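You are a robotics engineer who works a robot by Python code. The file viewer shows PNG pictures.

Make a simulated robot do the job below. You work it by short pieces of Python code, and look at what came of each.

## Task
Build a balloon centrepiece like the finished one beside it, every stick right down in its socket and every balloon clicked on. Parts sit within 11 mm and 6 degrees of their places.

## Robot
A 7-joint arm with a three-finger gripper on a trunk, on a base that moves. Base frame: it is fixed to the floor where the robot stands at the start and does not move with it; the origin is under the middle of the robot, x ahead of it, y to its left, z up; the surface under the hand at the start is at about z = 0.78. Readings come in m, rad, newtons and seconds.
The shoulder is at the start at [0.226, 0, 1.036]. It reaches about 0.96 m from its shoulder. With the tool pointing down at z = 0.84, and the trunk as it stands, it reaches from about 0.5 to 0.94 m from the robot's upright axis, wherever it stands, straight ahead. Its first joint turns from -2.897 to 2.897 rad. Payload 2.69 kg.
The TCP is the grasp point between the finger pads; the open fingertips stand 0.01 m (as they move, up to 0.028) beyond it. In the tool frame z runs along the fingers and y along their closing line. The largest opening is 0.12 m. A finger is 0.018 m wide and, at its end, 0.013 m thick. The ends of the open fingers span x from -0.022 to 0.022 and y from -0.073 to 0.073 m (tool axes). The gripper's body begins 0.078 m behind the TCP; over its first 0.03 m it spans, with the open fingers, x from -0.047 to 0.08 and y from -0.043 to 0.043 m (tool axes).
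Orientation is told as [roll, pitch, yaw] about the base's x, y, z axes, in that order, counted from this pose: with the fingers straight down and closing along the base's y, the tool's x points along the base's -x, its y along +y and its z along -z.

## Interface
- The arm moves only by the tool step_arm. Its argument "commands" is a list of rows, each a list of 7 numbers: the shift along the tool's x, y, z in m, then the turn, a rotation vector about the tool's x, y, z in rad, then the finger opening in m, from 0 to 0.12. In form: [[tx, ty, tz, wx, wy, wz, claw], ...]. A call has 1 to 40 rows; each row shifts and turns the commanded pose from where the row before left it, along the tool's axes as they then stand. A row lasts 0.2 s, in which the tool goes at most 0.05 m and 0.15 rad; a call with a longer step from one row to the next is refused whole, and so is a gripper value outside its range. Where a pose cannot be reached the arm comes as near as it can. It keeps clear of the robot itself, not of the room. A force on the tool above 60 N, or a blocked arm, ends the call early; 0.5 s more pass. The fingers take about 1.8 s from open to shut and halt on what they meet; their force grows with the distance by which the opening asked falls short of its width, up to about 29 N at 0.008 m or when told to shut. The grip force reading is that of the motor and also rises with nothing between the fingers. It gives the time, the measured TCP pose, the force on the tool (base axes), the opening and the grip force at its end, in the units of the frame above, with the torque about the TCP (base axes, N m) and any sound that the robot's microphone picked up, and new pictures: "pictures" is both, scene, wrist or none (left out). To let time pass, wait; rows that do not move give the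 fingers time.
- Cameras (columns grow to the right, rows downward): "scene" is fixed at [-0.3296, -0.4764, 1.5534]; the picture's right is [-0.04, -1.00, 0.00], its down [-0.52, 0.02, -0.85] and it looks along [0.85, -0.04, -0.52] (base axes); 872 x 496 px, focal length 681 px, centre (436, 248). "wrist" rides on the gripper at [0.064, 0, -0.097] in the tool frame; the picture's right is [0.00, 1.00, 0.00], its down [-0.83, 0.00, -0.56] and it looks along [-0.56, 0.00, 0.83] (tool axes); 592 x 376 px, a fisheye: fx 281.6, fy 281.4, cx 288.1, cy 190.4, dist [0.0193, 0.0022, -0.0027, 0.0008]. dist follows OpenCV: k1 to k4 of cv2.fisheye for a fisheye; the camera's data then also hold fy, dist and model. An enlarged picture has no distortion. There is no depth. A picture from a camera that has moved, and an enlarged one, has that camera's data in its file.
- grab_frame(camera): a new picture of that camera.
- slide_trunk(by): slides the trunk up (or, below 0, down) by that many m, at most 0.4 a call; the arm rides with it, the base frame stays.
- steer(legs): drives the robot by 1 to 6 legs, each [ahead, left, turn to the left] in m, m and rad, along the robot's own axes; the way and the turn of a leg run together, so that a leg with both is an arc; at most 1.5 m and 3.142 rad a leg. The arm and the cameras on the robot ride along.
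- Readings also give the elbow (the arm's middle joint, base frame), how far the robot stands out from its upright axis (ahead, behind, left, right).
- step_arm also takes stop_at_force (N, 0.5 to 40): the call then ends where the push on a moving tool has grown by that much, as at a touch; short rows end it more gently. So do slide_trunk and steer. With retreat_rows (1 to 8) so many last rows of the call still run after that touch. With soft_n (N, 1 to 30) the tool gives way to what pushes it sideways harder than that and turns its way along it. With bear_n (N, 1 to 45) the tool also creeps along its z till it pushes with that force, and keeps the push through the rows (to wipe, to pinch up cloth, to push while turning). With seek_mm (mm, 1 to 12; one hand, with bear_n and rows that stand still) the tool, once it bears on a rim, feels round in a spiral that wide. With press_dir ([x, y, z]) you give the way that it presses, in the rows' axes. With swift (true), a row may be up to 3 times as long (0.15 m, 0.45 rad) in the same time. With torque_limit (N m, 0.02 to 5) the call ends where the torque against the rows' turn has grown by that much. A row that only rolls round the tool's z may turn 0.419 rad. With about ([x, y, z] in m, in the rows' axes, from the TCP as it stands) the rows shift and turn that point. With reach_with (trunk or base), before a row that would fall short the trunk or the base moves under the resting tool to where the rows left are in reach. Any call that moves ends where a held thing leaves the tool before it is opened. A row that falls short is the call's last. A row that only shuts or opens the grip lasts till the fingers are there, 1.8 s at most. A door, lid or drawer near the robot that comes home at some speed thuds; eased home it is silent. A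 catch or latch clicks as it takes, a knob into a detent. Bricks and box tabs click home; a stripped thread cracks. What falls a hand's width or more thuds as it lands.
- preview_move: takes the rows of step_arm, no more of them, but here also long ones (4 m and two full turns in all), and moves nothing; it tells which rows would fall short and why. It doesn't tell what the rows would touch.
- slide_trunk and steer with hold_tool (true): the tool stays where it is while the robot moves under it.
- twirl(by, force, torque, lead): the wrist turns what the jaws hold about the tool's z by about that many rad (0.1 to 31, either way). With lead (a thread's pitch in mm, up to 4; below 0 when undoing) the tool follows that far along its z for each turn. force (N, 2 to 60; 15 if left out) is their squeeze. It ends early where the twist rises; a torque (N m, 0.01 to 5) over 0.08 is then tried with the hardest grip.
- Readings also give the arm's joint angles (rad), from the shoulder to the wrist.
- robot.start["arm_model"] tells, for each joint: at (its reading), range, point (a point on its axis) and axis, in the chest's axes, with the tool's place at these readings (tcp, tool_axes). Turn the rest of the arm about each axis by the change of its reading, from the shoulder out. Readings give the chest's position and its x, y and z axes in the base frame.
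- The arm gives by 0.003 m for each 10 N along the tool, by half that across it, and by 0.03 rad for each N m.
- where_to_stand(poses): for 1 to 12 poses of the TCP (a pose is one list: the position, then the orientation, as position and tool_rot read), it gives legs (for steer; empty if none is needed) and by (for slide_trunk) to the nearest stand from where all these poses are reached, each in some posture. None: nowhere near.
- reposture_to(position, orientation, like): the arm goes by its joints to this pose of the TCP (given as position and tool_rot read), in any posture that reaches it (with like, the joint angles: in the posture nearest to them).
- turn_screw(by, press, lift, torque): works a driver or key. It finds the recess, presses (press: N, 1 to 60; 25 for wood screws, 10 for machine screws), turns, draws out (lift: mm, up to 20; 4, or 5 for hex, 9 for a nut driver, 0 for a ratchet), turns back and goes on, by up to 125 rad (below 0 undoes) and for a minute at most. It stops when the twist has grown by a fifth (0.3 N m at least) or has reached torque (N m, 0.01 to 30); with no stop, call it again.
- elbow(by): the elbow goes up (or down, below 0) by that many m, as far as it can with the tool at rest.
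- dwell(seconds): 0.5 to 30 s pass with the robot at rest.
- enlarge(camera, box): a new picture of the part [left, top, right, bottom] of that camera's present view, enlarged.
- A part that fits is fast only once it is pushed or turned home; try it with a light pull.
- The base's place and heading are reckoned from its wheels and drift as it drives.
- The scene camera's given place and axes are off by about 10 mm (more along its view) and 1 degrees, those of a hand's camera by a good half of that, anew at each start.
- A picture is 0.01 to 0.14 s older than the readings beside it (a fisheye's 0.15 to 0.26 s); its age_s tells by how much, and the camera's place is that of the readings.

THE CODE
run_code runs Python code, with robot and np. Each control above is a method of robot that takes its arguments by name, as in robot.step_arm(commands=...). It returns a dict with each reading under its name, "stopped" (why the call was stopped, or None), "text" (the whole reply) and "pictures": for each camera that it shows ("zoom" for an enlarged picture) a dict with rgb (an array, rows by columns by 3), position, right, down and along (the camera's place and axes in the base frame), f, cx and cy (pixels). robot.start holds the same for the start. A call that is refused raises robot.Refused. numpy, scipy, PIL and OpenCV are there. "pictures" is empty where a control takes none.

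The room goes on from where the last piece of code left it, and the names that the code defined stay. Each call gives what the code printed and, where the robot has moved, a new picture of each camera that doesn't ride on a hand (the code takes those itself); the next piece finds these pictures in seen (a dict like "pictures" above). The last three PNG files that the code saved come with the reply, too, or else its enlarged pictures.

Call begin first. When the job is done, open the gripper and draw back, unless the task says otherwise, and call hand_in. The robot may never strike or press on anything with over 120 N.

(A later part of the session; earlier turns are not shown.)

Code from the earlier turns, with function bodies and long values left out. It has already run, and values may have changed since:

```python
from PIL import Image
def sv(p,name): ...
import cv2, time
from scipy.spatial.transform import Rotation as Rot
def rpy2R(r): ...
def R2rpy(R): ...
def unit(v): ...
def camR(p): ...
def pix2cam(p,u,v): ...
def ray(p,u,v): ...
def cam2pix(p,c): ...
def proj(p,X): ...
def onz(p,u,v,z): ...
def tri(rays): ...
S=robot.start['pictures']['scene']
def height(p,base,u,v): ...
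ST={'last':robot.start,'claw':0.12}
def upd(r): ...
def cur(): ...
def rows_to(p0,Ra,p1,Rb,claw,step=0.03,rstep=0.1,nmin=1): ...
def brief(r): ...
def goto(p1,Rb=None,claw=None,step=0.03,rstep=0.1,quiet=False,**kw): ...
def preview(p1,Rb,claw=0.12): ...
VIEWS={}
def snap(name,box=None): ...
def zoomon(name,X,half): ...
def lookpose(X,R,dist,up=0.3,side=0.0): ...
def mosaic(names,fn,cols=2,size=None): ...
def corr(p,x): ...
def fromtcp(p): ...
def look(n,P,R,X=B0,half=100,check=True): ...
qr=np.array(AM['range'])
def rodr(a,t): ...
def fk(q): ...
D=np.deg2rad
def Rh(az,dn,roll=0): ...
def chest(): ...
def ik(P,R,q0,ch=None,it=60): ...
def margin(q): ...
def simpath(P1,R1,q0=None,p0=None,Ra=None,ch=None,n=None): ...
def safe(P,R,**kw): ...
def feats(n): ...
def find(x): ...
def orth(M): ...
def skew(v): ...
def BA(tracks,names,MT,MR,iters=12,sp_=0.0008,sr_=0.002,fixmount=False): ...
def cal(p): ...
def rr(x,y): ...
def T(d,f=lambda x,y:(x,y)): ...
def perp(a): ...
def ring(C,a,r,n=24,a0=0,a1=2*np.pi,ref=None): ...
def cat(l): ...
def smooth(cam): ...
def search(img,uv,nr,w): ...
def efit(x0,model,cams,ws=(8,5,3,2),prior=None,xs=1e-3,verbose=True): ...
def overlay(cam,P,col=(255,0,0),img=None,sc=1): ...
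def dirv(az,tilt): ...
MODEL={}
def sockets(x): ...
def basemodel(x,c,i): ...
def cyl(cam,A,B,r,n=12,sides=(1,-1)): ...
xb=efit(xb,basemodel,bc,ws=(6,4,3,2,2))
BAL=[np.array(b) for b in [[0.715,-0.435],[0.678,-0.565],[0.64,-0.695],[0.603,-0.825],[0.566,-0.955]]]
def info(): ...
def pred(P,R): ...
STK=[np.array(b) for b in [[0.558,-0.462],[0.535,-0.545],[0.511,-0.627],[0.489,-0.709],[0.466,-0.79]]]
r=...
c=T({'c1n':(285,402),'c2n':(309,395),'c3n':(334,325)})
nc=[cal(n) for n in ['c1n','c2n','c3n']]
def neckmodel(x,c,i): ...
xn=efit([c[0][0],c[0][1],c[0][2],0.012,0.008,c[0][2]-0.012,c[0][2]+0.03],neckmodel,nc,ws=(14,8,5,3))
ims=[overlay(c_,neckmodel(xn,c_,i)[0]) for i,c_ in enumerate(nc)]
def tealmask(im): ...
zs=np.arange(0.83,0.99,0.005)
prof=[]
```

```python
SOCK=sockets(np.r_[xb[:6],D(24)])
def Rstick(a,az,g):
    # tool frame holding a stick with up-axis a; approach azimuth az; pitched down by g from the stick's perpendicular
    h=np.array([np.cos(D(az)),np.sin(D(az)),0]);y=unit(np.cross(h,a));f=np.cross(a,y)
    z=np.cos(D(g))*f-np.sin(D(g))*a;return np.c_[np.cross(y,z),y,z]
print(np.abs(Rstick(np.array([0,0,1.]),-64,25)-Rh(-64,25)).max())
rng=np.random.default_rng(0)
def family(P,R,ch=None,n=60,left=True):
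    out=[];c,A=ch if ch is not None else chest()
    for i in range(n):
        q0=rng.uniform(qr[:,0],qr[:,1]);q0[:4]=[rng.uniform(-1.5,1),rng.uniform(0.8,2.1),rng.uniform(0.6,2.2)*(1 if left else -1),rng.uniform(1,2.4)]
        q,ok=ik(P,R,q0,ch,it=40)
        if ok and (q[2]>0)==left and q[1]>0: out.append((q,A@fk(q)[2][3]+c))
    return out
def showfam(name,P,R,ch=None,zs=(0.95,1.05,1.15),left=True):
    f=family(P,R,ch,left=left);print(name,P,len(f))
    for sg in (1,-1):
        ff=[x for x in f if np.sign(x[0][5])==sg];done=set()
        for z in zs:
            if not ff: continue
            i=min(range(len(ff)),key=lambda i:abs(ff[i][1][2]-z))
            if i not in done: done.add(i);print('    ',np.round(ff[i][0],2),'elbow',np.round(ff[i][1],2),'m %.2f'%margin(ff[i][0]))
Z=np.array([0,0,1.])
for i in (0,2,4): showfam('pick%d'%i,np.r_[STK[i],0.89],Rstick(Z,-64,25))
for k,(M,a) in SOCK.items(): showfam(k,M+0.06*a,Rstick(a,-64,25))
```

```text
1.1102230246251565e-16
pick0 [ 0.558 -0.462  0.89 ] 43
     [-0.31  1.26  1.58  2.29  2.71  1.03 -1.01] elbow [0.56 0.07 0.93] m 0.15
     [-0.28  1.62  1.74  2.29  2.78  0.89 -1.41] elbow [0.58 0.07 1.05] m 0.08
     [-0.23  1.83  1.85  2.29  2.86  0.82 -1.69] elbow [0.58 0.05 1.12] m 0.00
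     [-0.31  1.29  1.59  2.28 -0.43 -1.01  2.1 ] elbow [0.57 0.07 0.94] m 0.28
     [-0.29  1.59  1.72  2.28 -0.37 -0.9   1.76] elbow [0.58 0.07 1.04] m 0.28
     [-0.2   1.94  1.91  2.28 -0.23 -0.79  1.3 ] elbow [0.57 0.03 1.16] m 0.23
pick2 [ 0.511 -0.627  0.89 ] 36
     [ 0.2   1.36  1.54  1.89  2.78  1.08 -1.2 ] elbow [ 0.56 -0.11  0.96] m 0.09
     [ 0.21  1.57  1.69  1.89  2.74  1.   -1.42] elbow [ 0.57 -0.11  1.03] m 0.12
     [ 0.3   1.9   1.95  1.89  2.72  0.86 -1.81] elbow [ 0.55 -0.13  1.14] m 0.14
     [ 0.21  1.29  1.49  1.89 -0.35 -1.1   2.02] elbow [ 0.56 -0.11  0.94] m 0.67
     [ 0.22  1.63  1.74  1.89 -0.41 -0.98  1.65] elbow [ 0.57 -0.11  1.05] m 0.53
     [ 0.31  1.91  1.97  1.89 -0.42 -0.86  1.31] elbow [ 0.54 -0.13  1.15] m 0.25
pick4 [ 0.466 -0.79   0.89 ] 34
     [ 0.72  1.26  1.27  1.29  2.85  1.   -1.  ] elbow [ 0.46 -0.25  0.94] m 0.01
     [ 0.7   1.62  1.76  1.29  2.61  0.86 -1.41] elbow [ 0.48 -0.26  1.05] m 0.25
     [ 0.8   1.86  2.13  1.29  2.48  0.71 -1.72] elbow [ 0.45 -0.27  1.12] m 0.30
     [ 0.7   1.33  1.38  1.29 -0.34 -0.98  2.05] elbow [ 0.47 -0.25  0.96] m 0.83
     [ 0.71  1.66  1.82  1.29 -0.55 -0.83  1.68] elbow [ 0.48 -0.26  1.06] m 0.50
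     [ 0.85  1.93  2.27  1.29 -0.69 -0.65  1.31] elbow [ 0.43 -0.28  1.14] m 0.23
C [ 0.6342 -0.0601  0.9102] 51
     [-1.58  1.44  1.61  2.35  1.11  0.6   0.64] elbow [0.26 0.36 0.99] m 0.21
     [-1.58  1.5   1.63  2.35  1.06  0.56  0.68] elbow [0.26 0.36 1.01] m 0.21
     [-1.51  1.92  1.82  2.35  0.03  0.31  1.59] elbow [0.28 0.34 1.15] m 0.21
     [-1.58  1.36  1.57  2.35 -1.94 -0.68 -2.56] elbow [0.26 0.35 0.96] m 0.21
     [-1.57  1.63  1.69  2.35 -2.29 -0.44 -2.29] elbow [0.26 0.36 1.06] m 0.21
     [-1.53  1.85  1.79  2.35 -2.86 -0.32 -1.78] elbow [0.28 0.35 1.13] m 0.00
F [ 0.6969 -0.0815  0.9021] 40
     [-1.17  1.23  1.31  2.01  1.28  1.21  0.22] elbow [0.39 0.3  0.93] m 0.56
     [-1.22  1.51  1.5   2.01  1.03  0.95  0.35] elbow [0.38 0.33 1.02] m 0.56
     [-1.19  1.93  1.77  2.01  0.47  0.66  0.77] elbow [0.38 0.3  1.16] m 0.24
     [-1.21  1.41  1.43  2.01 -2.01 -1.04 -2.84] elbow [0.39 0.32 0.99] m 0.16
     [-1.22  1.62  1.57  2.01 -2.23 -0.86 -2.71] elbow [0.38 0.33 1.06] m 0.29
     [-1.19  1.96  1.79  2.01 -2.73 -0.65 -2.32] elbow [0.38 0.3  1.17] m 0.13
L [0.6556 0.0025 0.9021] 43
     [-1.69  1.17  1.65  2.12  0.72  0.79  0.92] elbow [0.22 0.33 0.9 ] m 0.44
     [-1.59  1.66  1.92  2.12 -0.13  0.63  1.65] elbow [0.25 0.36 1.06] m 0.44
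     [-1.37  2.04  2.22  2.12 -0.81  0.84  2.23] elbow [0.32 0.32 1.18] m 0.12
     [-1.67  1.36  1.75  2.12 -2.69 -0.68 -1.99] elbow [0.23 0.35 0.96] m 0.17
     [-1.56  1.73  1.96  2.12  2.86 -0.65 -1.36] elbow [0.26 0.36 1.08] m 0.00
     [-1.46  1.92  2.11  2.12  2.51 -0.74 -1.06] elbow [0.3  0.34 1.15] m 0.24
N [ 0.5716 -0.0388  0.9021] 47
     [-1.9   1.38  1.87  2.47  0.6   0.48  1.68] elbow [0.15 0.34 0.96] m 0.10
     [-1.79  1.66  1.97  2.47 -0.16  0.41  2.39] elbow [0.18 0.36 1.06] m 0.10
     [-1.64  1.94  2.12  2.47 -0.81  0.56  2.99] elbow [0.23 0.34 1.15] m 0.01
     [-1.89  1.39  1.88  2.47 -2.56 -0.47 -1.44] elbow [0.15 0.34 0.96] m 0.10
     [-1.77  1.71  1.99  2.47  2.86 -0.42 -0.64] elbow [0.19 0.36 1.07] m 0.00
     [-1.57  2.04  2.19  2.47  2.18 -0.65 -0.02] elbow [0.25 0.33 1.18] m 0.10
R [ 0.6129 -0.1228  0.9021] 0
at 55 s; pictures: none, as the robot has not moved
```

```python
for i,az in ((0,-15),(0,-40),(2,-40),(4,-40)): showfam('pick%d az%d'%(i,az),np.r_[STK[i],0.89],Rstick(Z,az,25),left=False,zs=(1.0,1.12))
for az in (45,71):
  for k,(M,a) in SOCK.items(): showfam(k+' az%d'%az,M+0.06*a,Rstick(a,az,25),left=False,zs=(1.0,1.12))
```

```text
pick0 az-15 [ 0.558 -0.462  0.89 ] 39
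     [ 2.28  1.68 -1.77  2.07 -1.72  0.21  0.16] elbow [ 0.02 -0.29  1.07] m 0.48
     [ 2.24  1.84 -1.88  2.07 -1.95  0.05  0.49] elbow [ 0.04 -0.29  1.12] m 0.32
     [ 2.29  1.64 -1.74  2.07  1.42 -0.25 -3.  ] elbow [ 0.02 -0.29  1.06] m 0.00
     [ 2.24  1.85 -1.89  2.07  1.08 -0.04 -2.53] elbow [ 0.04 -0.29  1.13] m 0.31
pick0 az-40 [ 0.558 -0.462  0.89 ] 28
     [ 2.24  1.41 -1.64  2.27 -2.66  0.85  1.07] elbow [ 0.03 -0.3   0.98] m 0.20
     [ 2.17  1.81 -1.84  2.27 -2.86  0.7   1.62] elbow [ 0.06 -0.31  1.12] m 0.00
     [ 2.24  1.47 -1.67  2.27  0.46 -0.83 -1.99] elbow [ 0.03 -0.3   1.  ] m 0.30
     [ 2.16  1.87 -1.87  2.27  0.24 -0.68 -1.44] elbow [ 0.06 -0.31  1.13] m 0.30
pick2 az-40 [ 0.511 -0.627  0.89 ] 34
     [ 2.2   1.69 -1.79  1.78 -2.36  0.32  0.94] elbow [ 0.04 -0.31  1.07] m 0.48
     [ 2.15  1.85 -1.93  1.78 -2.73  0.22  1.47] elbow [ 0.06 -0.31  1.12] m 0.14
     [ 2.23  1.47 -1.61  1.78  0.94 -0.49 -2.56] elbow [ 0.04 -0.31  1.  ] m 0.44
     [ 2.15  1.84 -1.92  1.78  0.45 -0.23 -1.72] elbow [ 0.06 -0.31  1.12] m 0.33
pick4 az-40 [ 0.466 -0.79   0.89 ] 27
     [ 1.98  1.47 -1.54  1.04 -1.19  0.47 -0.54] elbow [ 0.12 -0.34  1.  ] m 0.70
     [ 1.85  1.85 -2.27  1.04  0.48  0.31 -1.56] elbow [ 0.16 -0.35  1.11] m 0.30
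     [ 1.96  1.62 -1.81  1.04  2.42 -0.35  2.38] elbow [ 0.12 -0.35  1.05] m 0.44
     [ 1.84  1.86 -2.3   1.04 -2.59 -0.32  1.54] elbow [ 0.16 -0.35  1.12] m 0.27
C az45 [ 0.6342 -0.0601  0.9102] 51
     [ 1.88  1.46 -1.62  2.38 -1.17  0.56 -0.57] elbow [ 0.15 -0.35  1.  ] m 0.19
     [ 1.84  1.83 -1.77  2.38 -0.42  0.28 -1.21] elbow [ 0.17 -0.35  1.12] m 0.19
     [ 1.88  1.49 -1.63  2.38  2.01 -0.53  2.55] elbow [ 0.15 -0.35  1.01] m 0.19
     [ 1.85  1.75 -1.74  2.38  2.47 -0.32  2.16] elbow [ 0.16 -0.35  1.1 ] m 0.19
F az45 [ 0.6969 -0.0815  0.9021] 48
     [ 1.6   1.42 -1.5   2.   -0.99  0.93 -0.39] elbow [ 0.25 -0.36  0.99] m 0.57
     [ 1.53  1.97 -1.87  2.   -0.13  0.62 -1.06] elbow [ 0.27 -0.33  1.17] m 0.20
     [ 1.6   1.47 -1.53  2.    2.21 -0.89  2.71] elbow [ 0.25 -0.36  1.  ] m 0.29
     [ 1.57  1.85 -1.78  2.    2.77 -0.66  2.28] elbow [ 0.26 -0.35  1.13] m 0.09
L az45 [0.6556 0.0025 0.9021] 41
     [ 1.53  1.55 -1.45  2.46 -1.8   0.94  0.17] elbow [ 0.28 -0.36  1.03] m 0.10
     [ 1.55  1.9  -1.57  2.46 -1.75  0.59  0.27] elbow [ 0.27 -0.34  1.15] m 0.10
     [ 1.51  1.45 -1.42  2.46  1.32 -1.03 -3.  ] elbow [ 0.28 -0.36  1.  ] m 0.00
     [ 1.54  1.78 -1.53  2.46  1.38 -0.71 -2.91] elbow [ 0.27 -0.35  1.11] m 0.09
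N az45 [ 0.5716 -0.0388  0.9021] 0
R az45 [ 0.6129 -0.1228  0.9021] 43
     [ 2.03  1.48 -1.89  2.21 -0.07  0.58 -1.64] elbow [ 0.1  -0.34  1.  ] m 0.35
     [ 1.84  1.89 -2.14  2.21  0.72  0.74 -2.35] elbow [ 0.16 -0.34  1.13] m 0.27
     [ 1.97  1.65 -1.97  2.21 -2.86 -0.6   1.18] elbow [ 0.12 -0.34  1.05] m 0.00
     [ 1.88  1.82 -2.08  2.21 -2.54 -0.68  0.9 ] elbow [ 0.15 -0.35  1.11] m 0.32
C az71 [ 0.6342 -0.0601  0.9102] 51
     [ 1.7   1.51 -1.61  2.07 -0.61  0.94 -1.24] elbow [ 0.22 -0.36  1.02] m 0.50
     [ 1.68  1.71 -1.73  2.07 -0.35  0.84 -1.46] elbow [ 0.22 -0.36  1.08] m 0.45
     [ 1.7   1.52 -1.62  2.07  2.54 -0.93  1.9 ] elbow [ 0.22 -0.36  1.02] m 0.33
     [ 1.54  2.11 -2.03  2.07 -2.86 -0.83  1.12] elbow [ 0.27 -0.32  1.21] m 0.00
F az71 [ 0.6969 -0.0815  0.9021] 43
     [ 1.44  1.45 -1.58  1.69 -0.55  1.22 -0.95] elbow [ 0.31 -0.35  0.99] m 0.71
     [ 1.34  1.9  -2.01  1.69  0.08  1.11 -1.44] elbow [ 0.34 -0.33  1.14] m 0.26
     [ 1.43  1.59 -1.7   1.69  2.77 -1.15  2.05] elbow [ 0.31 -0.35  1.04] m 0.09
     [ 1.42  1.66 -1.76  1.69  2.86 -1.13  1.99] elbow [ 0.31 -0.35  1.06] m 0.00
L az71 [0.6556 0.0025 0.9021] 39
     [ 1.41  1.43 -1.37  2.14 -1.23  1.19 -0.55] elbow [ 0.32 -0.35  0.99] m 0.42
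     [ 1.44  1.79 -1.57  2.14 -0.92  0.87 -0.75] elbow [ 0.31 -0.34  1.11] m 0.38
     [ 1.41  1.44 -1.38  2.14  1.92 -1.18  2.59] elbow [ 0.32 -0.35  1.  ] m 0.41
     [ 1.44  1.77 -1.56  2.14  2.2  -0.89  2.41] elbow [ 0.31 -0.35  1.11] m 0.40
N az71 [ 0.5716 -0.0388  0.9021] 50
     [ 1.96  1.48 -1.68  2.38 -0.75  0.72 -1.55] elbow [ 0.12 -0.34  1.  ] m 0.18
     [ 1.92  1.76 -1.8   2.38 -0.31  0.58 -1.96] elbow [ 0.14 -0.35  1.1 ] m 0.18
     [ 1.96  1.49 -1.69  2.38  2.41 -0.71  1.57] elbow [ 0.12 -0.34  1.01] m 0.18
     [ 1.91  1.78 -1.8   2.38  2.86 -0.57  1.16] elbow [ 0.14 -0.34  1.1 ] m 0.00
R az71 [ 0.6129 -0.1228  0.9021] 40
     [ 1.78  1.47 -1.84  1.88 -0.08  1.12 -1.82] elbow [ 0.19 -0.36  0.99] m 0.69
     [ 1.65  1.79 -2.11  1.88  0.33  1.16 -2.19] elbow [ 0.23 -0.36  1.1 ] m 0.37
     [ 1.82  1.31 -1.73  1.88  2.86 -1.15  1.51] elbow [ 0.18 -0.34  0.94] m 0.00
     [ 1.6   1.86 -2.18  1.88 -2.72 -1.19  0.87] elbow [ 0.25 -0.35  1.12] m 0.14
at 55 s; pictures: none, as the robot has not moved
```

```python
print('RF band',T({'room1':(288.5,274),'b4':(320,307),'b3':(256,373)}))
print('LF band',T({'room1':(188,272),'b4':(208,303)}))
c=cal('room1')
for uv in [(289,340),(289,375),(178,305)]:
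    o,d=ray(c,*uv);print(uv,[o+d*(x-o[0])/d[0] for x in (0.1,0.15)])
p=snap('t0');w=robot.grab_frame(camera='scene')['pictures']['scene']
for uv in [(45,392),(25,400),(95,490),(20,330),(68,210),(0,152)]:
    o,d=ray(S,*uv);print(uv,[o+d*(x-o[0])/d[0] for x in (0.05,0.1,0.15)])
mosaic([np.rot90(VIEWS[n]['rgb'],-1) for n in ['m2','m3','m4']],'m.png',cols=3)
```

```text
RF band (array([ 0.1214, -0.1429,  0.79  ]), array([5.1, 1.2, 5.6]))
LF band (array([0.041 , 0.1649, 0.7222]), array([2., 2.]))
(289, 340) [array([ 0.1   , -0.1364,  0.974 ]), array([ 0.15  , -0.1344,  1.0018])]
(289, 375) [array([ 0.1   , -0.1349,  1.0602]), array([ 0.15  , -0.133 ,  1.0804])]
(178, 305) [array([0.1   , 0.1384, 0.8924]), array([0.15  , 0.1164, 0.9273])]
(45, 392) [array([ 0.05  , -0.2074,  1.2045]), array([ 0.1   , -0.172 ,  1.1585]), array([ 0.15  , -0.1366,  1.1126])]
(25, 400) [array([ 0.05  , -0.1909,  1.1972]), array([ 0.1   , -0.1533,  1.1503]), array([ 0.15  , -0.1157,  1.1034])]
(95, 490) [array([ 0.05  , -0.2156,  1.097 ]), array([ 0.1   , -0.1812,  1.0369]), array([ 0.15  , -0.1468,  0.9768])]
(20, 330) [array([ 0.05  , -0.2075,  1.2617]), array([ 0.1   , -0.1721,  1.2232]), array([ 0.15  , -0.1367,  1.1848])]
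(68, 210) [array([ 0.05  , -0.2652,  1.3535]), array([ 0.1   , -0.2374,  1.3272]), array([ 0.15  , -0.2096,  1.3009])]
(0, 152) [array([ 0.05  , -0.237 ,  1.3927]), array([ 0.1   , -0.2055,  1.3715]), array([ 0.15  , -0.1739,  1.3503])]
at 55 s; pictures: m.png
```

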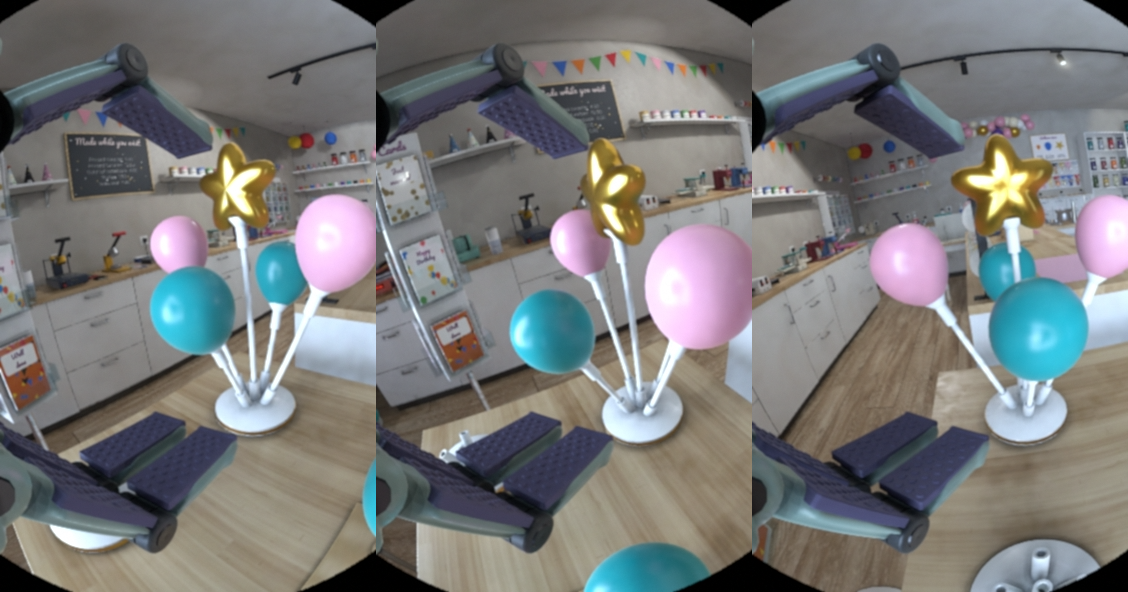

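```python
def segd(a,b,c,d):
    u=b-a;v=d-c;w=a-c;A=u@u;B=u@v;C=v@v;Dd=u@w;E=v@w;den=A*C-B*B
    s=np.clip((B*E-C*Dd)/den,0,1) if den>1e-12 else 0.
    t=np.clip((B*s+E)/C,0,1) if C>1e-12 else 0.
    s=np.clip((B*t-Dd)/A,0,1) if A>1e-12 else 0.
    return np.linalg.norm(a+s*u-c-t*v)
OB={}
def ob(n,a,b,r): OB[n]=(np.array(a,float),np.array(b if b is not None else a,float),r)
BAL=[np.array([0.7124,-0.429])+i*np.array([-0.0362,-0.1305]) for i in range(5)]
SL=[0.22,0.14,0.30,0.14,0.22]
for i in range(5):
    ob('bal%d'%i,np.r_[BAL[i],0.92 if i<4 else 0.90],None,0.055 if i<4 else 0.08);ob('stk%d'%i,np.r_[STK[i],0.79],np.r_[STK[i],0.79+SL[i]],0.005);ob('hold%d'%i,np.r_[STK[i],0.79],np.r_[STK[i],0.82],0.013)
for k,(A,d,_) in MODEL.items():
    L={'C':0.245,'F':0.085,'N':0.085,'L':0.165,'R':0.165}[k];ob('mst'+k,A,A+d*(L+0.05),0.012);ob('mbal'+k,A+d*(L+(0.095 if k=='C' else 0.117)),None,0.08 if k=='C' else 0.055)
for k,(M,a) in SOCK.items(): ob('sock'+k,M-0.04*a,M-0.008*a,0.0115)
ob('cards',[0.73,0.42,0.9],[0.73,0.42,1.6],0.17)
TAB={'u':np.array([np.cos(D(-15)),np.sin(D(-15)),0]),'u0':0.48,'v':np.array([-np.sin(D(-15)),np.cos(D(-15)),0]),'v0':0.27}
def handcaps(P,R,claw):
    x,y,z=R.T;h=claw/2;ext=0.028-0.018*(claw/0.12)**2
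    c={'cam':(P+0.062*x-0.095*z,P+0.04*x-0.11*z,0.022)}
    for sx in (-1,1):
        for sy in (-1,1): c['body%d%d'%(sx,sy)]=(P+sx*0.027*x+sy*0.023*y-0.098*z,P+sx*0.027*x+sy*0.023*y-0.135*z,0.024)
    for nm,sx,sy in (('fa',0,-1),('fb',0.013,1),('fc',-0.013,1)):
        k=P+sx*x+sy*(h+0.009)*y+(ext-0.045)*z
        c[nm]=(k,k+0.036*z,0.011);c[nm+'p']=(k,P+sx*x+sy*0.035*y-0.08*z,0.014)
    c['flange']=(P-0.15*z,P-0.235*z,0.045)
    return c
def caps(q,ch=None,claw=None):
    c,A=ch if ch is not None else chest();p,R,pts,_=fk(q);pts=pts@A.T+c
    d=handcaps(A@p+c,A@R,ST['claw'] if claw is None else claw)
    d.update({'upper':(pts[1],pts[3],0.065),'fore':(pts[3],pts[5],0.055),'wrist':(pts[5],pts[5],0.062)});return d
def clearance(cp,skip=()):
    best=(9,'','')
    for n,(a,b,r) in cp.items():
        for m,(c,d,s) in OB.items():
            if m in skip: continue
            if np.linalg.norm((a+b)/2-(c+d)/2)-np.linalg.norm(a-b)/2-np.linalg.norm(c-d)/2-r-s>best[0]: continue
            e=segd(a,b,c,d)-r-s
            if e<best[0]: best=(e,n,m)
        for t in np.linspace(0,1,5):
            p=a+(b-a)*t;e=np.linalg.norm([max(0,TAB['u0']-p@TAB['u']),max(0,p@TAB['v']-TAB['v0']),max(0,p[2]-0.795)])-r
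            if e<best[0]: best=(e,n,'table')
    return (round(float(best[0]),3),)+best[1:]
def pathclear(qs,ch=None,claw=None,skip=()): return min(clearance(caps(q,ch,claw),skip) for q in qs)
def qnow(): return np.array(ST['last']['joint angles'])
def check(P,R,skip=(),claw=None):
    qs,ok=simpath(np.array(P,float),R);c,A=chest();cl=pathclear(qs,skip=skip,claw=claw)
    print('  pred ok',ok,np.round(qs[-1],2),'elbow',np.round(A@fk(qs[-1])[2][3]+c,2),'clear',cl);return ok,cl[0]
print(clearance(caps(qnow())))
P=np.array([0.70,-0.42,1.35]);R=Rh(-55,5)
check([0.68,-0.37,1.15],Rh(-75,10));check(P,R);print(preview(P,R))
def swivel(q,P,R,sgn,n,step=0.12,ch=None):
    out=[];prev=None
    for i in range(n):
        p,Rc,pts,axs=fk(q);J=np.r_[np.cross(axs,p-pts).T,axs.T];v=np.linalg.svd(J)[2][-1]
        if prev is None: v=v*np.sign(v[2])*sgn
        else: v=v*np.sign(v@prev)
        prev=v;q2,ok=ik(P,R,np.clip(q+step*v,qr[:,0],qr[:,1]),ch)
        if not ok or margin(q2)<0.01: break
        q=q2;out.append(q)
    return out
qs,ok=simpath(P,R);q=qs[-1];qf=q.copy();qf[4]-=np.pi;qf[5]*=-1;qf[6]+=np.pi*(1 if q[6]<0 else -1);print(q,qf)
c,A=chest()
for qq in swivel(qf,P,R,-1,45)[::3]: print(np.round(qq,2),np.round(A@fk(qq)[2][3]+c,2),clearance(caps(qq)))
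```

```text
(0.003, 'wrist', 'mbalN')
  pred ok True [-0.75  2.16  1.51  2.01  2.39 -0.09 -1.37] elbow [0.47 0.18 1.24] clear (0.025, 'wrist', 'mbalN')
  pred ok False [-0.48  2.16  1.13  1.71  1.87  0.61 -0.92] elbow [0.5  0.11 1.25] clear (0.018, 'wrist', 'mbalN')
would fall short: row 4, 5, 6 (row 4: joint 2, 5 at its end (1 is at the shoulder); short by 0.036 m and 0.087 rad; another posture of the arm reaches the last pose; with reach_with the robot looks for a place from which the rows are in reach)
[-0.4846  2.1642  1.1345  1.7061  1.868   0.6086 -0.9241] [-0.4846  2.1642  1.1345  1.7061 -1.2736 -0.6086  2.2175]
[-0.45  2.1   1.09  1.71 -1.24 -0.68  2.25] [0.51 0.1  1.23] (0.149, 'upper', 'cards')
[-0.33  1.92  0.96  1.71 -1.14 -0.87  2.37] [0.55 0.08 1.18] (0.151, 'upper', 'cards')
[-0.19  1.76  0.81  1.71 -1.02 -1.06  2.49] [0.57 0.04 1.13] (0.175, 'upper', 'cards')
[-0.03  1.62  0.65  1.71 -0.89 -1.23  2.62] [ 0.59 -0.01  1.08] (0.165, 'upper', 'mbalN')
[ 0.13  1.51  0.47  1.71 -0.76 -1.37  2.76] [ 0.58 -0.06  1.05] (0.133, 'upper', 'sockN')
[ 0.31  1.44  0.29  1.71 -0.61 -1.49  2.91] [ 0.57 -0.12  1.03] (0.118, 'upper', 'sockR')
at 55 s; pictures: scene
```

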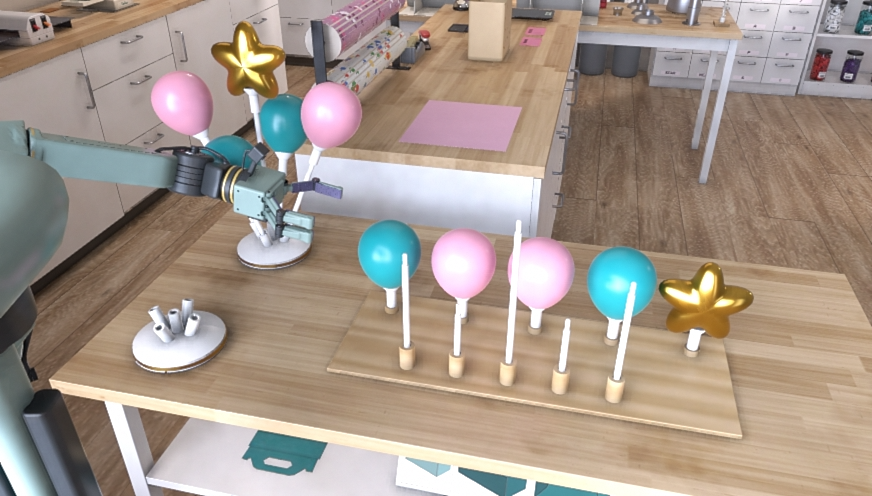

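```python
P=np.array([0.66,-0.38,1.14]);R=Rh(-68,8);check(P,R)
safe([0.63,-0.33,1.06],Rh(-95,10),quiet=True)
safe(P,R);info();print(clearance(caps(qnow())))
z=robot.enlarge(camera='scene',box=[120,10,400,290])['pictures']['zoom']
w=robot.grab_frame(camera='scene')['pictures']['scene']
d=np.abs(w['rgb'].astype(int)-S['rgb']).max(2).clip(0,63)*4
Image.fromarray(d.astype(np.uint8)).save('w.png')
```

```text
pred ok True [-0.69  1.87  1.34  2.15  2.28  0.34 -1.1 ] elbow [0.51 0.19 1.15] clear (0.024, 'wrist', 'mbalN')
t 56.2 pos [ 0.6274 -0.3304  1.0616] rpy [-0.007  1.392  1.48 ] F [0.7, -0.1, -0.6] open 0.12 grip 0.1 stopped None
   err 0.0031 m 0.0056 rad q [-0.782, 2.128, 1.742, 2.037, 2.405, -0.548, -1.136]
t 57.6 pos [ 0.6621 -0.3802  1.1397] rpy [0.058 1.433 2.007] F [-0.1, -0.8, -0.4] open 0.12 grip 0.0 stopped None
   err 0.0021 m 0.0097 rad q [-0.698, 1.887, 1.349, 2.138, 2.274, 0.319, -1.114]
elbow [0.5073, 0.1908, 1.1536] q [-0.698, 1.887, 1.349, 2.138, 2.274, 0.319, -1.114]
(0.082, 'upper', 'cards')
at 58 s; pictures: scene, w.png
```

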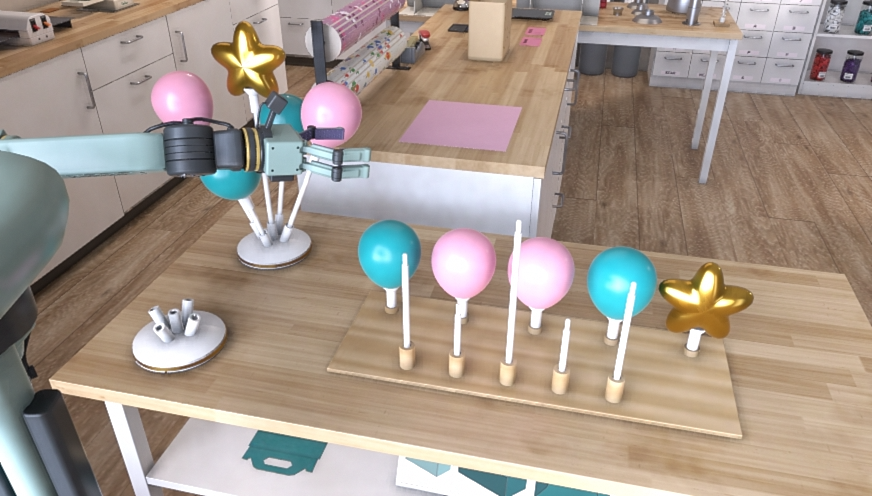

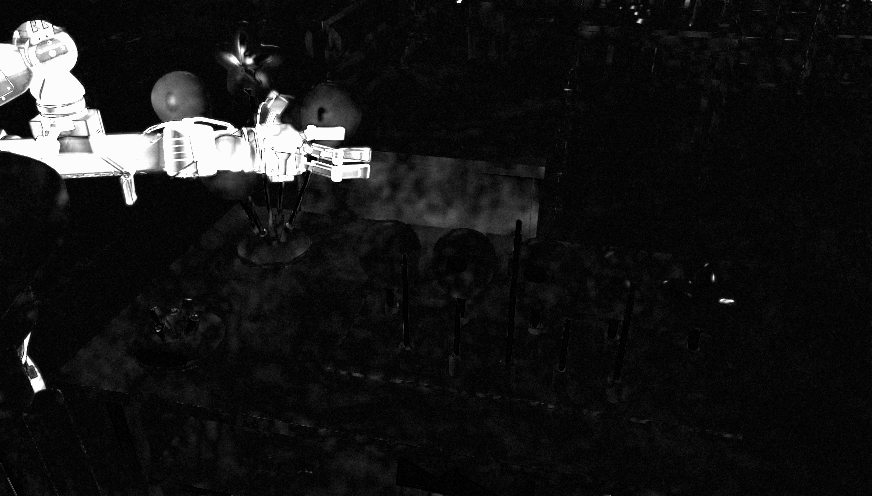

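```python
def jcheck(q0,q1,n=12,skip=()):
    qs=[q0+(q1-q0)*t for t in np.linspace(0,1,n)];c,A=chest();Ps=np.array([A@fk(q)[0]+c for q in qs])
    dev=max(segd(p,p,Ps[0],Ps[-1]) for p in Ps)
    return pathclear(qs,skip=skip),round(dev,3),round(min(Ps[0,2],Ps[-1,2])-Ps[:,2].min(),3),np.round(Ps[-1],3)
def jmove(q1,minc=0.03):
    q1=np.array(q1,float);ck=jcheck(qnow(),q1)
    if ck[0][0]<minc: print('too near',ck);return None
    c,A=chest();p,R,_,_=fk(q1)
    r=upd(robot.reposture_to(position=[float(v) for v in A@p+c],orientation=[float(v) for v in R2rpy(orth(A@R))],like=[float(v) for v in q1]))
    print('q',r['joint angles'],'elbow',r['elbow'],'pos',r['position'],r['stopped']);return r
W=[qnow(),np.array([-0.5,1.85,1.15,2.0,0.7,0.0,-1.1]),np.array([-0.25,1.78,0.85,1.8,-0.5,-0.6,-1.1]),np.array([0.15,1.52,0.45,1.75,-0.3,-0.85,-1.1]),np.array([0.6,1.42,0.0,1.75,0.0,-0.9,-1.1]),np.array([1.0,1.5,-0.45,1.75,0.3,-0.85,-1.1]),np.array([1.35,1.75,-0.9,1.75,0.5,-0.7,-1.1])]
for a,b in zip(W,W[1:]): print(jcheck(a,b))
```

```text
((0.082, 'upper', 'cards'), np.float64(0.03), np.float64(0.0), array([ 0.549, -0.439,  1.309]))
((0.105, 'upper', 'cards'), np.float64(0.035), np.float64(0.0), array([ 0.641, -0.41 ,  1.463]))
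((0.136, 'upper', 'sockN'), np.float64(0.027), np.float64(0.0), array([ 0.67 , -0.369,  1.511]))
((0.132, 'upper', 'sockR'), np.float64(0.027), np.float64(0.0), array([ 0.694, -0.32 ,  1.531]))
((0.14, 'upper', 'stk0'), np.float64(0.026), np.float64(0.0), array([ 0.75 , -0.262,  1.501]))
((0.14, 'upper', 'stk0'), np.float64(0.025), np.float64(0.0), array([ 0.807, -0.245,  1.423]))
at 58 s; pictures: none, as the robot has not moved
```

```python
for q1 in W[1:]:
    r=jmove(q1)
    if r is None or r['stopped']: break
print(r['text'])
```

```text
q [-0.497, 1.843, 1.145, 1.995, 0.822, 0.014, -1.222] elbow [0.5432, 0.1328, 1.15] pos [0.5489, -0.4389, 1.3104] None
q [-0.312, 1.855, 0.908, 1.792, -0.457, -0.552, -1.248] elbow [0.5593, 0.0773, 1.1584] pos [0.6412, -0.4096, 1.466] None
q [-0.157, 1.74, 0.744, 1.737, -0.281, -0.737, -1.588] elbow [0.5759, 0.0322, 1.1216] pos [0.6703, -0.3689, 1.5142] None
q [1.148, 1.569, -0.536, 1.752, 0.017, -0.894, -0.365] elbow [0.3893, -0.324, 1.0695] pos [0.6943, -0.3207, 1.53] None
q [1.477, 1.902, -0.923, 1.745, 0.188, -0.686, -0.227] elbow [0.2861, -0.331, 1.1726] pos [0.7475, -0.2632, 1.5035] None
Traceback (most recent call last):
  File "code31", line 3, in <module>
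    r=jmove(q1)
  File "code30", line 10, in jmove
    r=upd(robot.reposture_to(position=[float(v) for v in A@p+c],orientation=[float(v) for v in R2rpy(orth(A@R))],like=[float(v) for v in q1]))
          ~~~~~~~~~~~~~~~~~~^^^^^^^^^^^^^^^^^^^^^^^^^^^^^^^^^^^^^^^^^^^^^^^^^^^^^^^^^^^^^^^^^^^^^^^^^^^^^^^^^^^^^^^^^^^^^^^^^^^^^^^^^^^^^^^^^
Refused: it found no way there; nothing moved
at 68 s; pictures: scene
```

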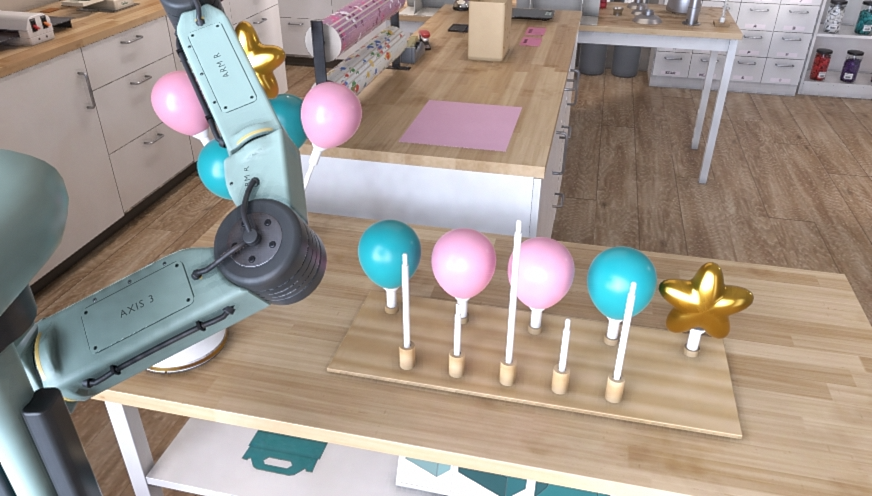

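```python
r=upd(robot.steer(legs=[[0.05,0.05,0],[0,0,-0.96]]));print(r['text'])
print({k:v for k,v in r['pictures']['scene'].items() if k!='rgb'})
```

```text
time: 71.7
position: [0.2547, -0.715, 1.5042]
tool_rot: [-2.166, 0.077, 0.256]
force: [0.1, 0.8, 0.2]
wrist_torque: [-0.02, -0.01, 0.0]
opening: 0.12
grip_force: 0.1
joint angles: [1.478, 1.902, -0.923, 1.742, 0.194, -0.681, -0.229]
elbow: [-0.0606, -0.3698, 1.1734]
trunk travel left (down, up): [-0.615, -0.002]
robot x, y, heading: [0.0485, 0.0504, -0.97]
stands out: [0.801, 0.306, 0.306, 0.4]
chest position: [0.1199, -0.0527, 1.0378]
chest axes: [[0.565, -0.8251, 0.0001], [0.8251, 0.565, 0.0003], [-0.0003, -0.0001, 1.0]]
{'position': array([-0.3296, -0.4764,  1.5534]), 'right': array([-0.042 , -0.9991,  0.    ]), 'down': array([-0.5227,  0.022 , -0.8522]), 'along': array([ 0.8515, -0.0358, -0.5232]), 'f': 681.4, 'cx': 436.0, 'cy': 248.0, 'age_s': 0.09}
at 72 s; pictures: scene
```

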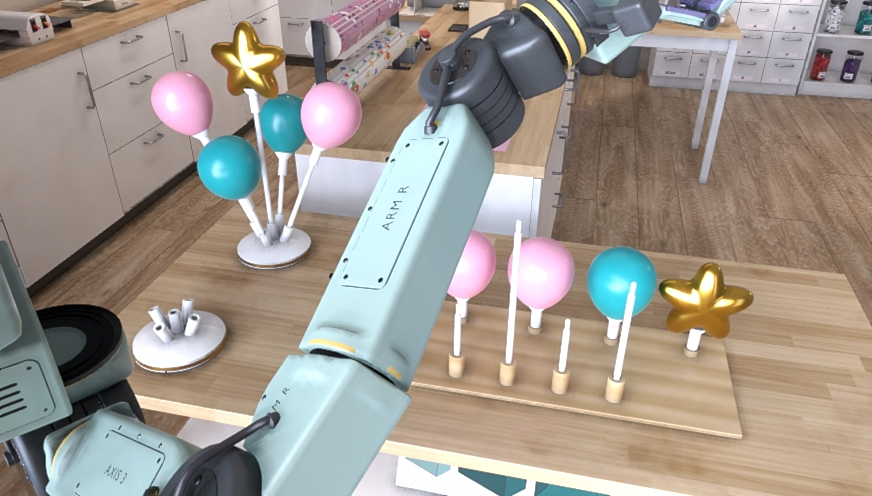

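```python
def mv(P,R=None,claw=None,skip=(),minc=0.012,fix=True,step=0.035,rstep=0.12,quiet=False,**kw):
    P=np.array(P,float)
    if R is None: R=cur()[1]
    qs,ok=simpath(P,R);cl=pathclear(qs,skip=skip,claw=max(claw or 0,ST['claw']))
    if cl[0]<minc: raise RuntimeError('too near %s'%(cl,))
    t=preview(P,R)
    if 'every row' not in t: raise RuntimeError('%s | pred %s %s'%(t,ok,np.round(qs[-1],2)))
    p0,Ra=cur();claw=ST['claw'] if claw is None else claw;ST['claw']=claw
    rows=rows_to(p0,Ra,P,R,claw,step,rstep)
    for i in range(0,len(rows),40):
        r=upd(robot.step_arm(commands=rows[i:i+40],**kw))
        if r['stopped']: raise RuntimeError(r['text'])
    if fix:
        upd(robot.dwell(seconds=0.5));p,Rc=cur()
        if np.linalg.norm(p-P)>0.0015 or np.linalg.norm(Rot.from_matrix(Rc.T@R).as_rotvec())>0.006:
            r=upd(robot.step_arm(commands=rows_to(p,Rc,P,R,claw,0.01,0.05)));upd(robot.dwell(seconds=0.5))
    r=ST['last'];p,Rc=cur()
    if not quiet: print('at',p,'err mm',np.round((p-P)*1000,1),'mrad',np.round(Rot.from_matrix(Rc@R.T).as_rotvec()*1000),'q',np.round(r['joint angles'],2),'elb',np.round(r['elbow'],2),'F',r['force'],'cl',clearance(caps(qnow()),skip))
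    return r
def chain(lst,skip=(),claw=None):
    q=qnow();p,Ra=cur();c,A=chest()
    for P,R in lst:
        P=np.array(P,float);qs,ok=simpath(P,R,q,p,Ra);q=qs[-1];p,Ra=P,R
        print(np.round(P,3),ok,np.round(q,2),'q1max %.2f'%max(x[0] for x in qs),'elb',np.round(A@fk(q)[2][3]+c,2),pathclear(qs,skip=skip,claw=claw))
chain([([0.48,-0.60,1.28],Rh(-40,0)),([0.47,-0.50,1.10],Rh(-30,15)),([0.44,-0.52,0.96],Rh(-35,15))])
```

```text
[ 0.48 -0.6   1.28] True [ 1.55  2.16 -1.13  2.12  0.75 -0.44 -1.6 ] q1max 1.69 elb [-0.04 -0.33  1.25] (0.178, 'fc', 'stk2')
[ 0.47 -0.5   1.1 ] True [ 1.65  2.07 -1.25  2.49  0.71 -0.41 -1.64] q1max 1.65 elb [-0.08 -0.32  1.22] (0.081, 'fc', 'stk2')
[ 0.44 -0.52  0.96] False [ 1.57  1.76 -1.7   2.57  0.14 -0.59 -1.55] q1max 1.63 elb [-0.1  -0.36  1.1 ] (0.052, 'fa', 'stk0')
at 72 s; pictures: none, as the robot has not moved
```

```python
chain([([0.48,-0.60,1.28],Rh(-40,0)),([0.48,-0.58,1.17],Rh(-30,20)),([0.47,-0.50,1.06],Rh(-10,25)),([0.49,-0.42,1.04],Rh(-10,35)),([0.42,-0.66,1.0],Rh(-20,20)),([0.38,-0.76,1.0],Rh(-20,20))])
print(preview([0.48,-0.60,1.28],Rh(-40,0)))
```

```text
[ 0.48 -0.6   1.28] True [ 1.55  2.16 -1.13  2.12  0.75 -0.44 -1.6 ] q1max 1.69 elb [-0.04 -0.33  1.25] (0.178, 'fc', 'stk2')
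[ 0.48 -0.58  1.17] True [ 1.57  2.16 -1.23  2.13  1.67 -0.35 -2.53] q1max 1.58 elb [-0.04 -0.33  1.25] (0.081, 'fc', 'stk2')
[ 0.47 -0.5   1.06] False [ 1.33  1.29 -1.03  2.3   1.57 -1.03 -3.  ] q1max 1.56 elb [-0.04 -0.42  0.96] (0.048, 'fb', 'stk2')
[ 0.49 -0.42  1.04] True [ 1.26  1.45 -1.03  2.45  1.53 -1.12 -2.7 ] q1max 1.32 elb [-0.02 -0.44  1.01] (0.071, 'fb', 'stk0')
[ 0.42 -0.66  1.  ] False [ 1.67  1.87 -1.65  2.05  1.68 -0.13 -3.  ] q1max 1.67 elb [-0.11 -0.33  1.14] (0.054, 'fb', 'stk2')
[ 0.38 -0.76  1.  ] False [ 1.85  1.87 -1.68  1.87  1.69 -0.1  -3.  ] q1max 1.85 elb [-0.14 -0.28  1.14] (0.149, 'fa', 'stk3')
every row is in reach
at 72 s; pictures: scene
```

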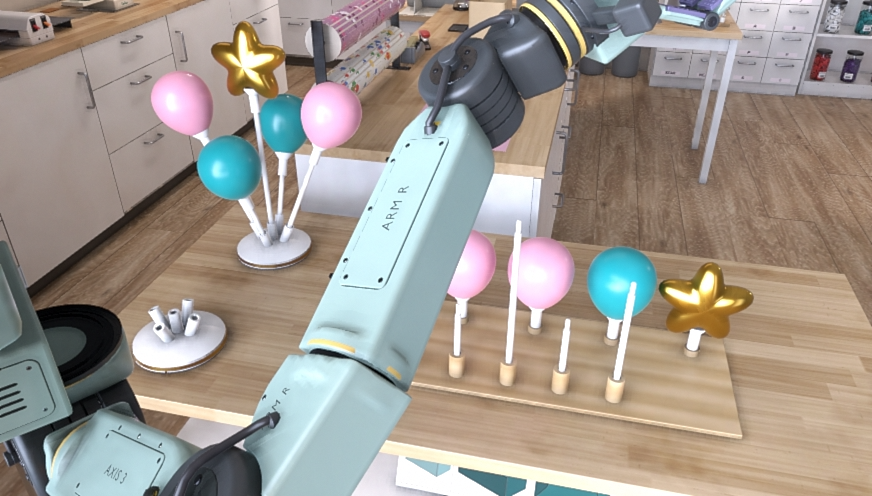

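```python
mv([0.50,-0.60,1.30],Rh(-38,0),fix=False)
P=np.array([0.52,-0.56,1.22]);R=Rh(-25,25)
q0=qnow();qf=q0.copy();qf[4]-=np.pi;qf[5]*=-1;qf[6]+=np.pi
q1,ok=ik(P,R,qf);print(q1,ok,jcheck(q0,q1))
```

```text
at [ 0.5014 -0.6018  1.3018] err mm [ 1.4 -1.8  1.8] mrad [ 1. -1. -2.] q [ 1.24  1.8  -0.95  2.04  0.99 -0.78 -2.19] elb [-0.01 -0.43  1.14] F [0.1, -0.2, 0.1] cl (0.192, 'fc', 'stk2')
[ 1.278   1.9441 -1.0198  1.956  -1.4209  0.8284  0.4531] True ((0.104, 'fc', 'stk2'), np.float64(0.169), np.float64(0.0), array([ 0.52, -0.56,  1.22]))
at 77 s; pictures: scene
```

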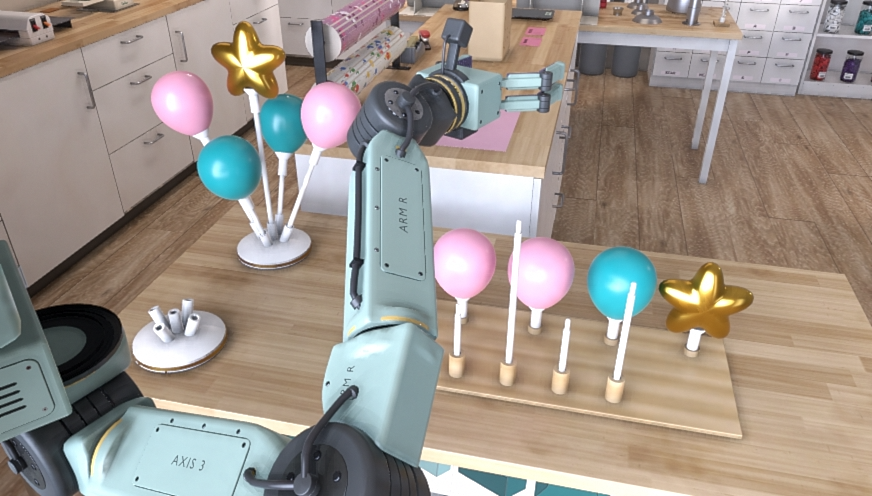

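```python
r=jmove(q1);upd(robot.dwell(seconds=0.5))
def shots(n,targets):
    snap(n)
    for s,(X,half) in targets.items(): zoomon(n+s,X,half)
shots('s1',{'a':(np.r_[STK[0],0.9],70),'b':(np.r_[STK[1],0.88],70),'c':(np.r_[STK[2],0.9],90),'d':(np.r_[STK[3],0.88],70),'e':(np.r_[STK[4],0.9],70)})
mosaic(['s1'+s for s in ['','a','b','c','d','e']],'m.png',cols=3)
chain([([0.47,-0.50,1.10],Rh(-10,25)),([0.48,-0.45,0.98],Rh(-10,25)),([0.52,-0.36,0.98],Rh(10,25)),([0.60,-0.2,0.98],Rh(60,25))])
```

```text
q [1.274, 1.951, -1.016, 1.944, -1.41, 0.834, 0.447] elbow [-0.0066, -0.4077, 1.1866] pos [0.5192, -0.5596, 1.223] None
[ 0.47 -0.5   1.1 ] True [ 1.44  1.6  -1.09  2.25 -1.34  0.79  0.11] q1max 1.44 elb [-0.07 -0.4   1.06] (0.057, 'fc', 'stk2')
[ 0.48 -0.45  0.98] True [ 1.51  1.49 -1.4   2.5  -1.78  0.63  0.32] q1max 1.51 elb [-0.08 -0.38  1.02] (0.064, 'fb', 'stk2')
[ 0.52 -0.36  0.98] True [ 1.36  1.48 -1.4   2.49 -1.47  0.61 -0.02] q1max 1.48 elb [-0.05 -0.42  1.01] (0.021, 'fb', 'stk0')
[ 0.6  -0.2   0.98] True [ 0.72  1.32 -1.31  2.15 -0.96  1.   -0.72] q1max 1.31 elb [ 0.17 -0.49  0.96] (0.037, 'fb', 'stk0')
at 82 s; pictures: scene, m.png
```

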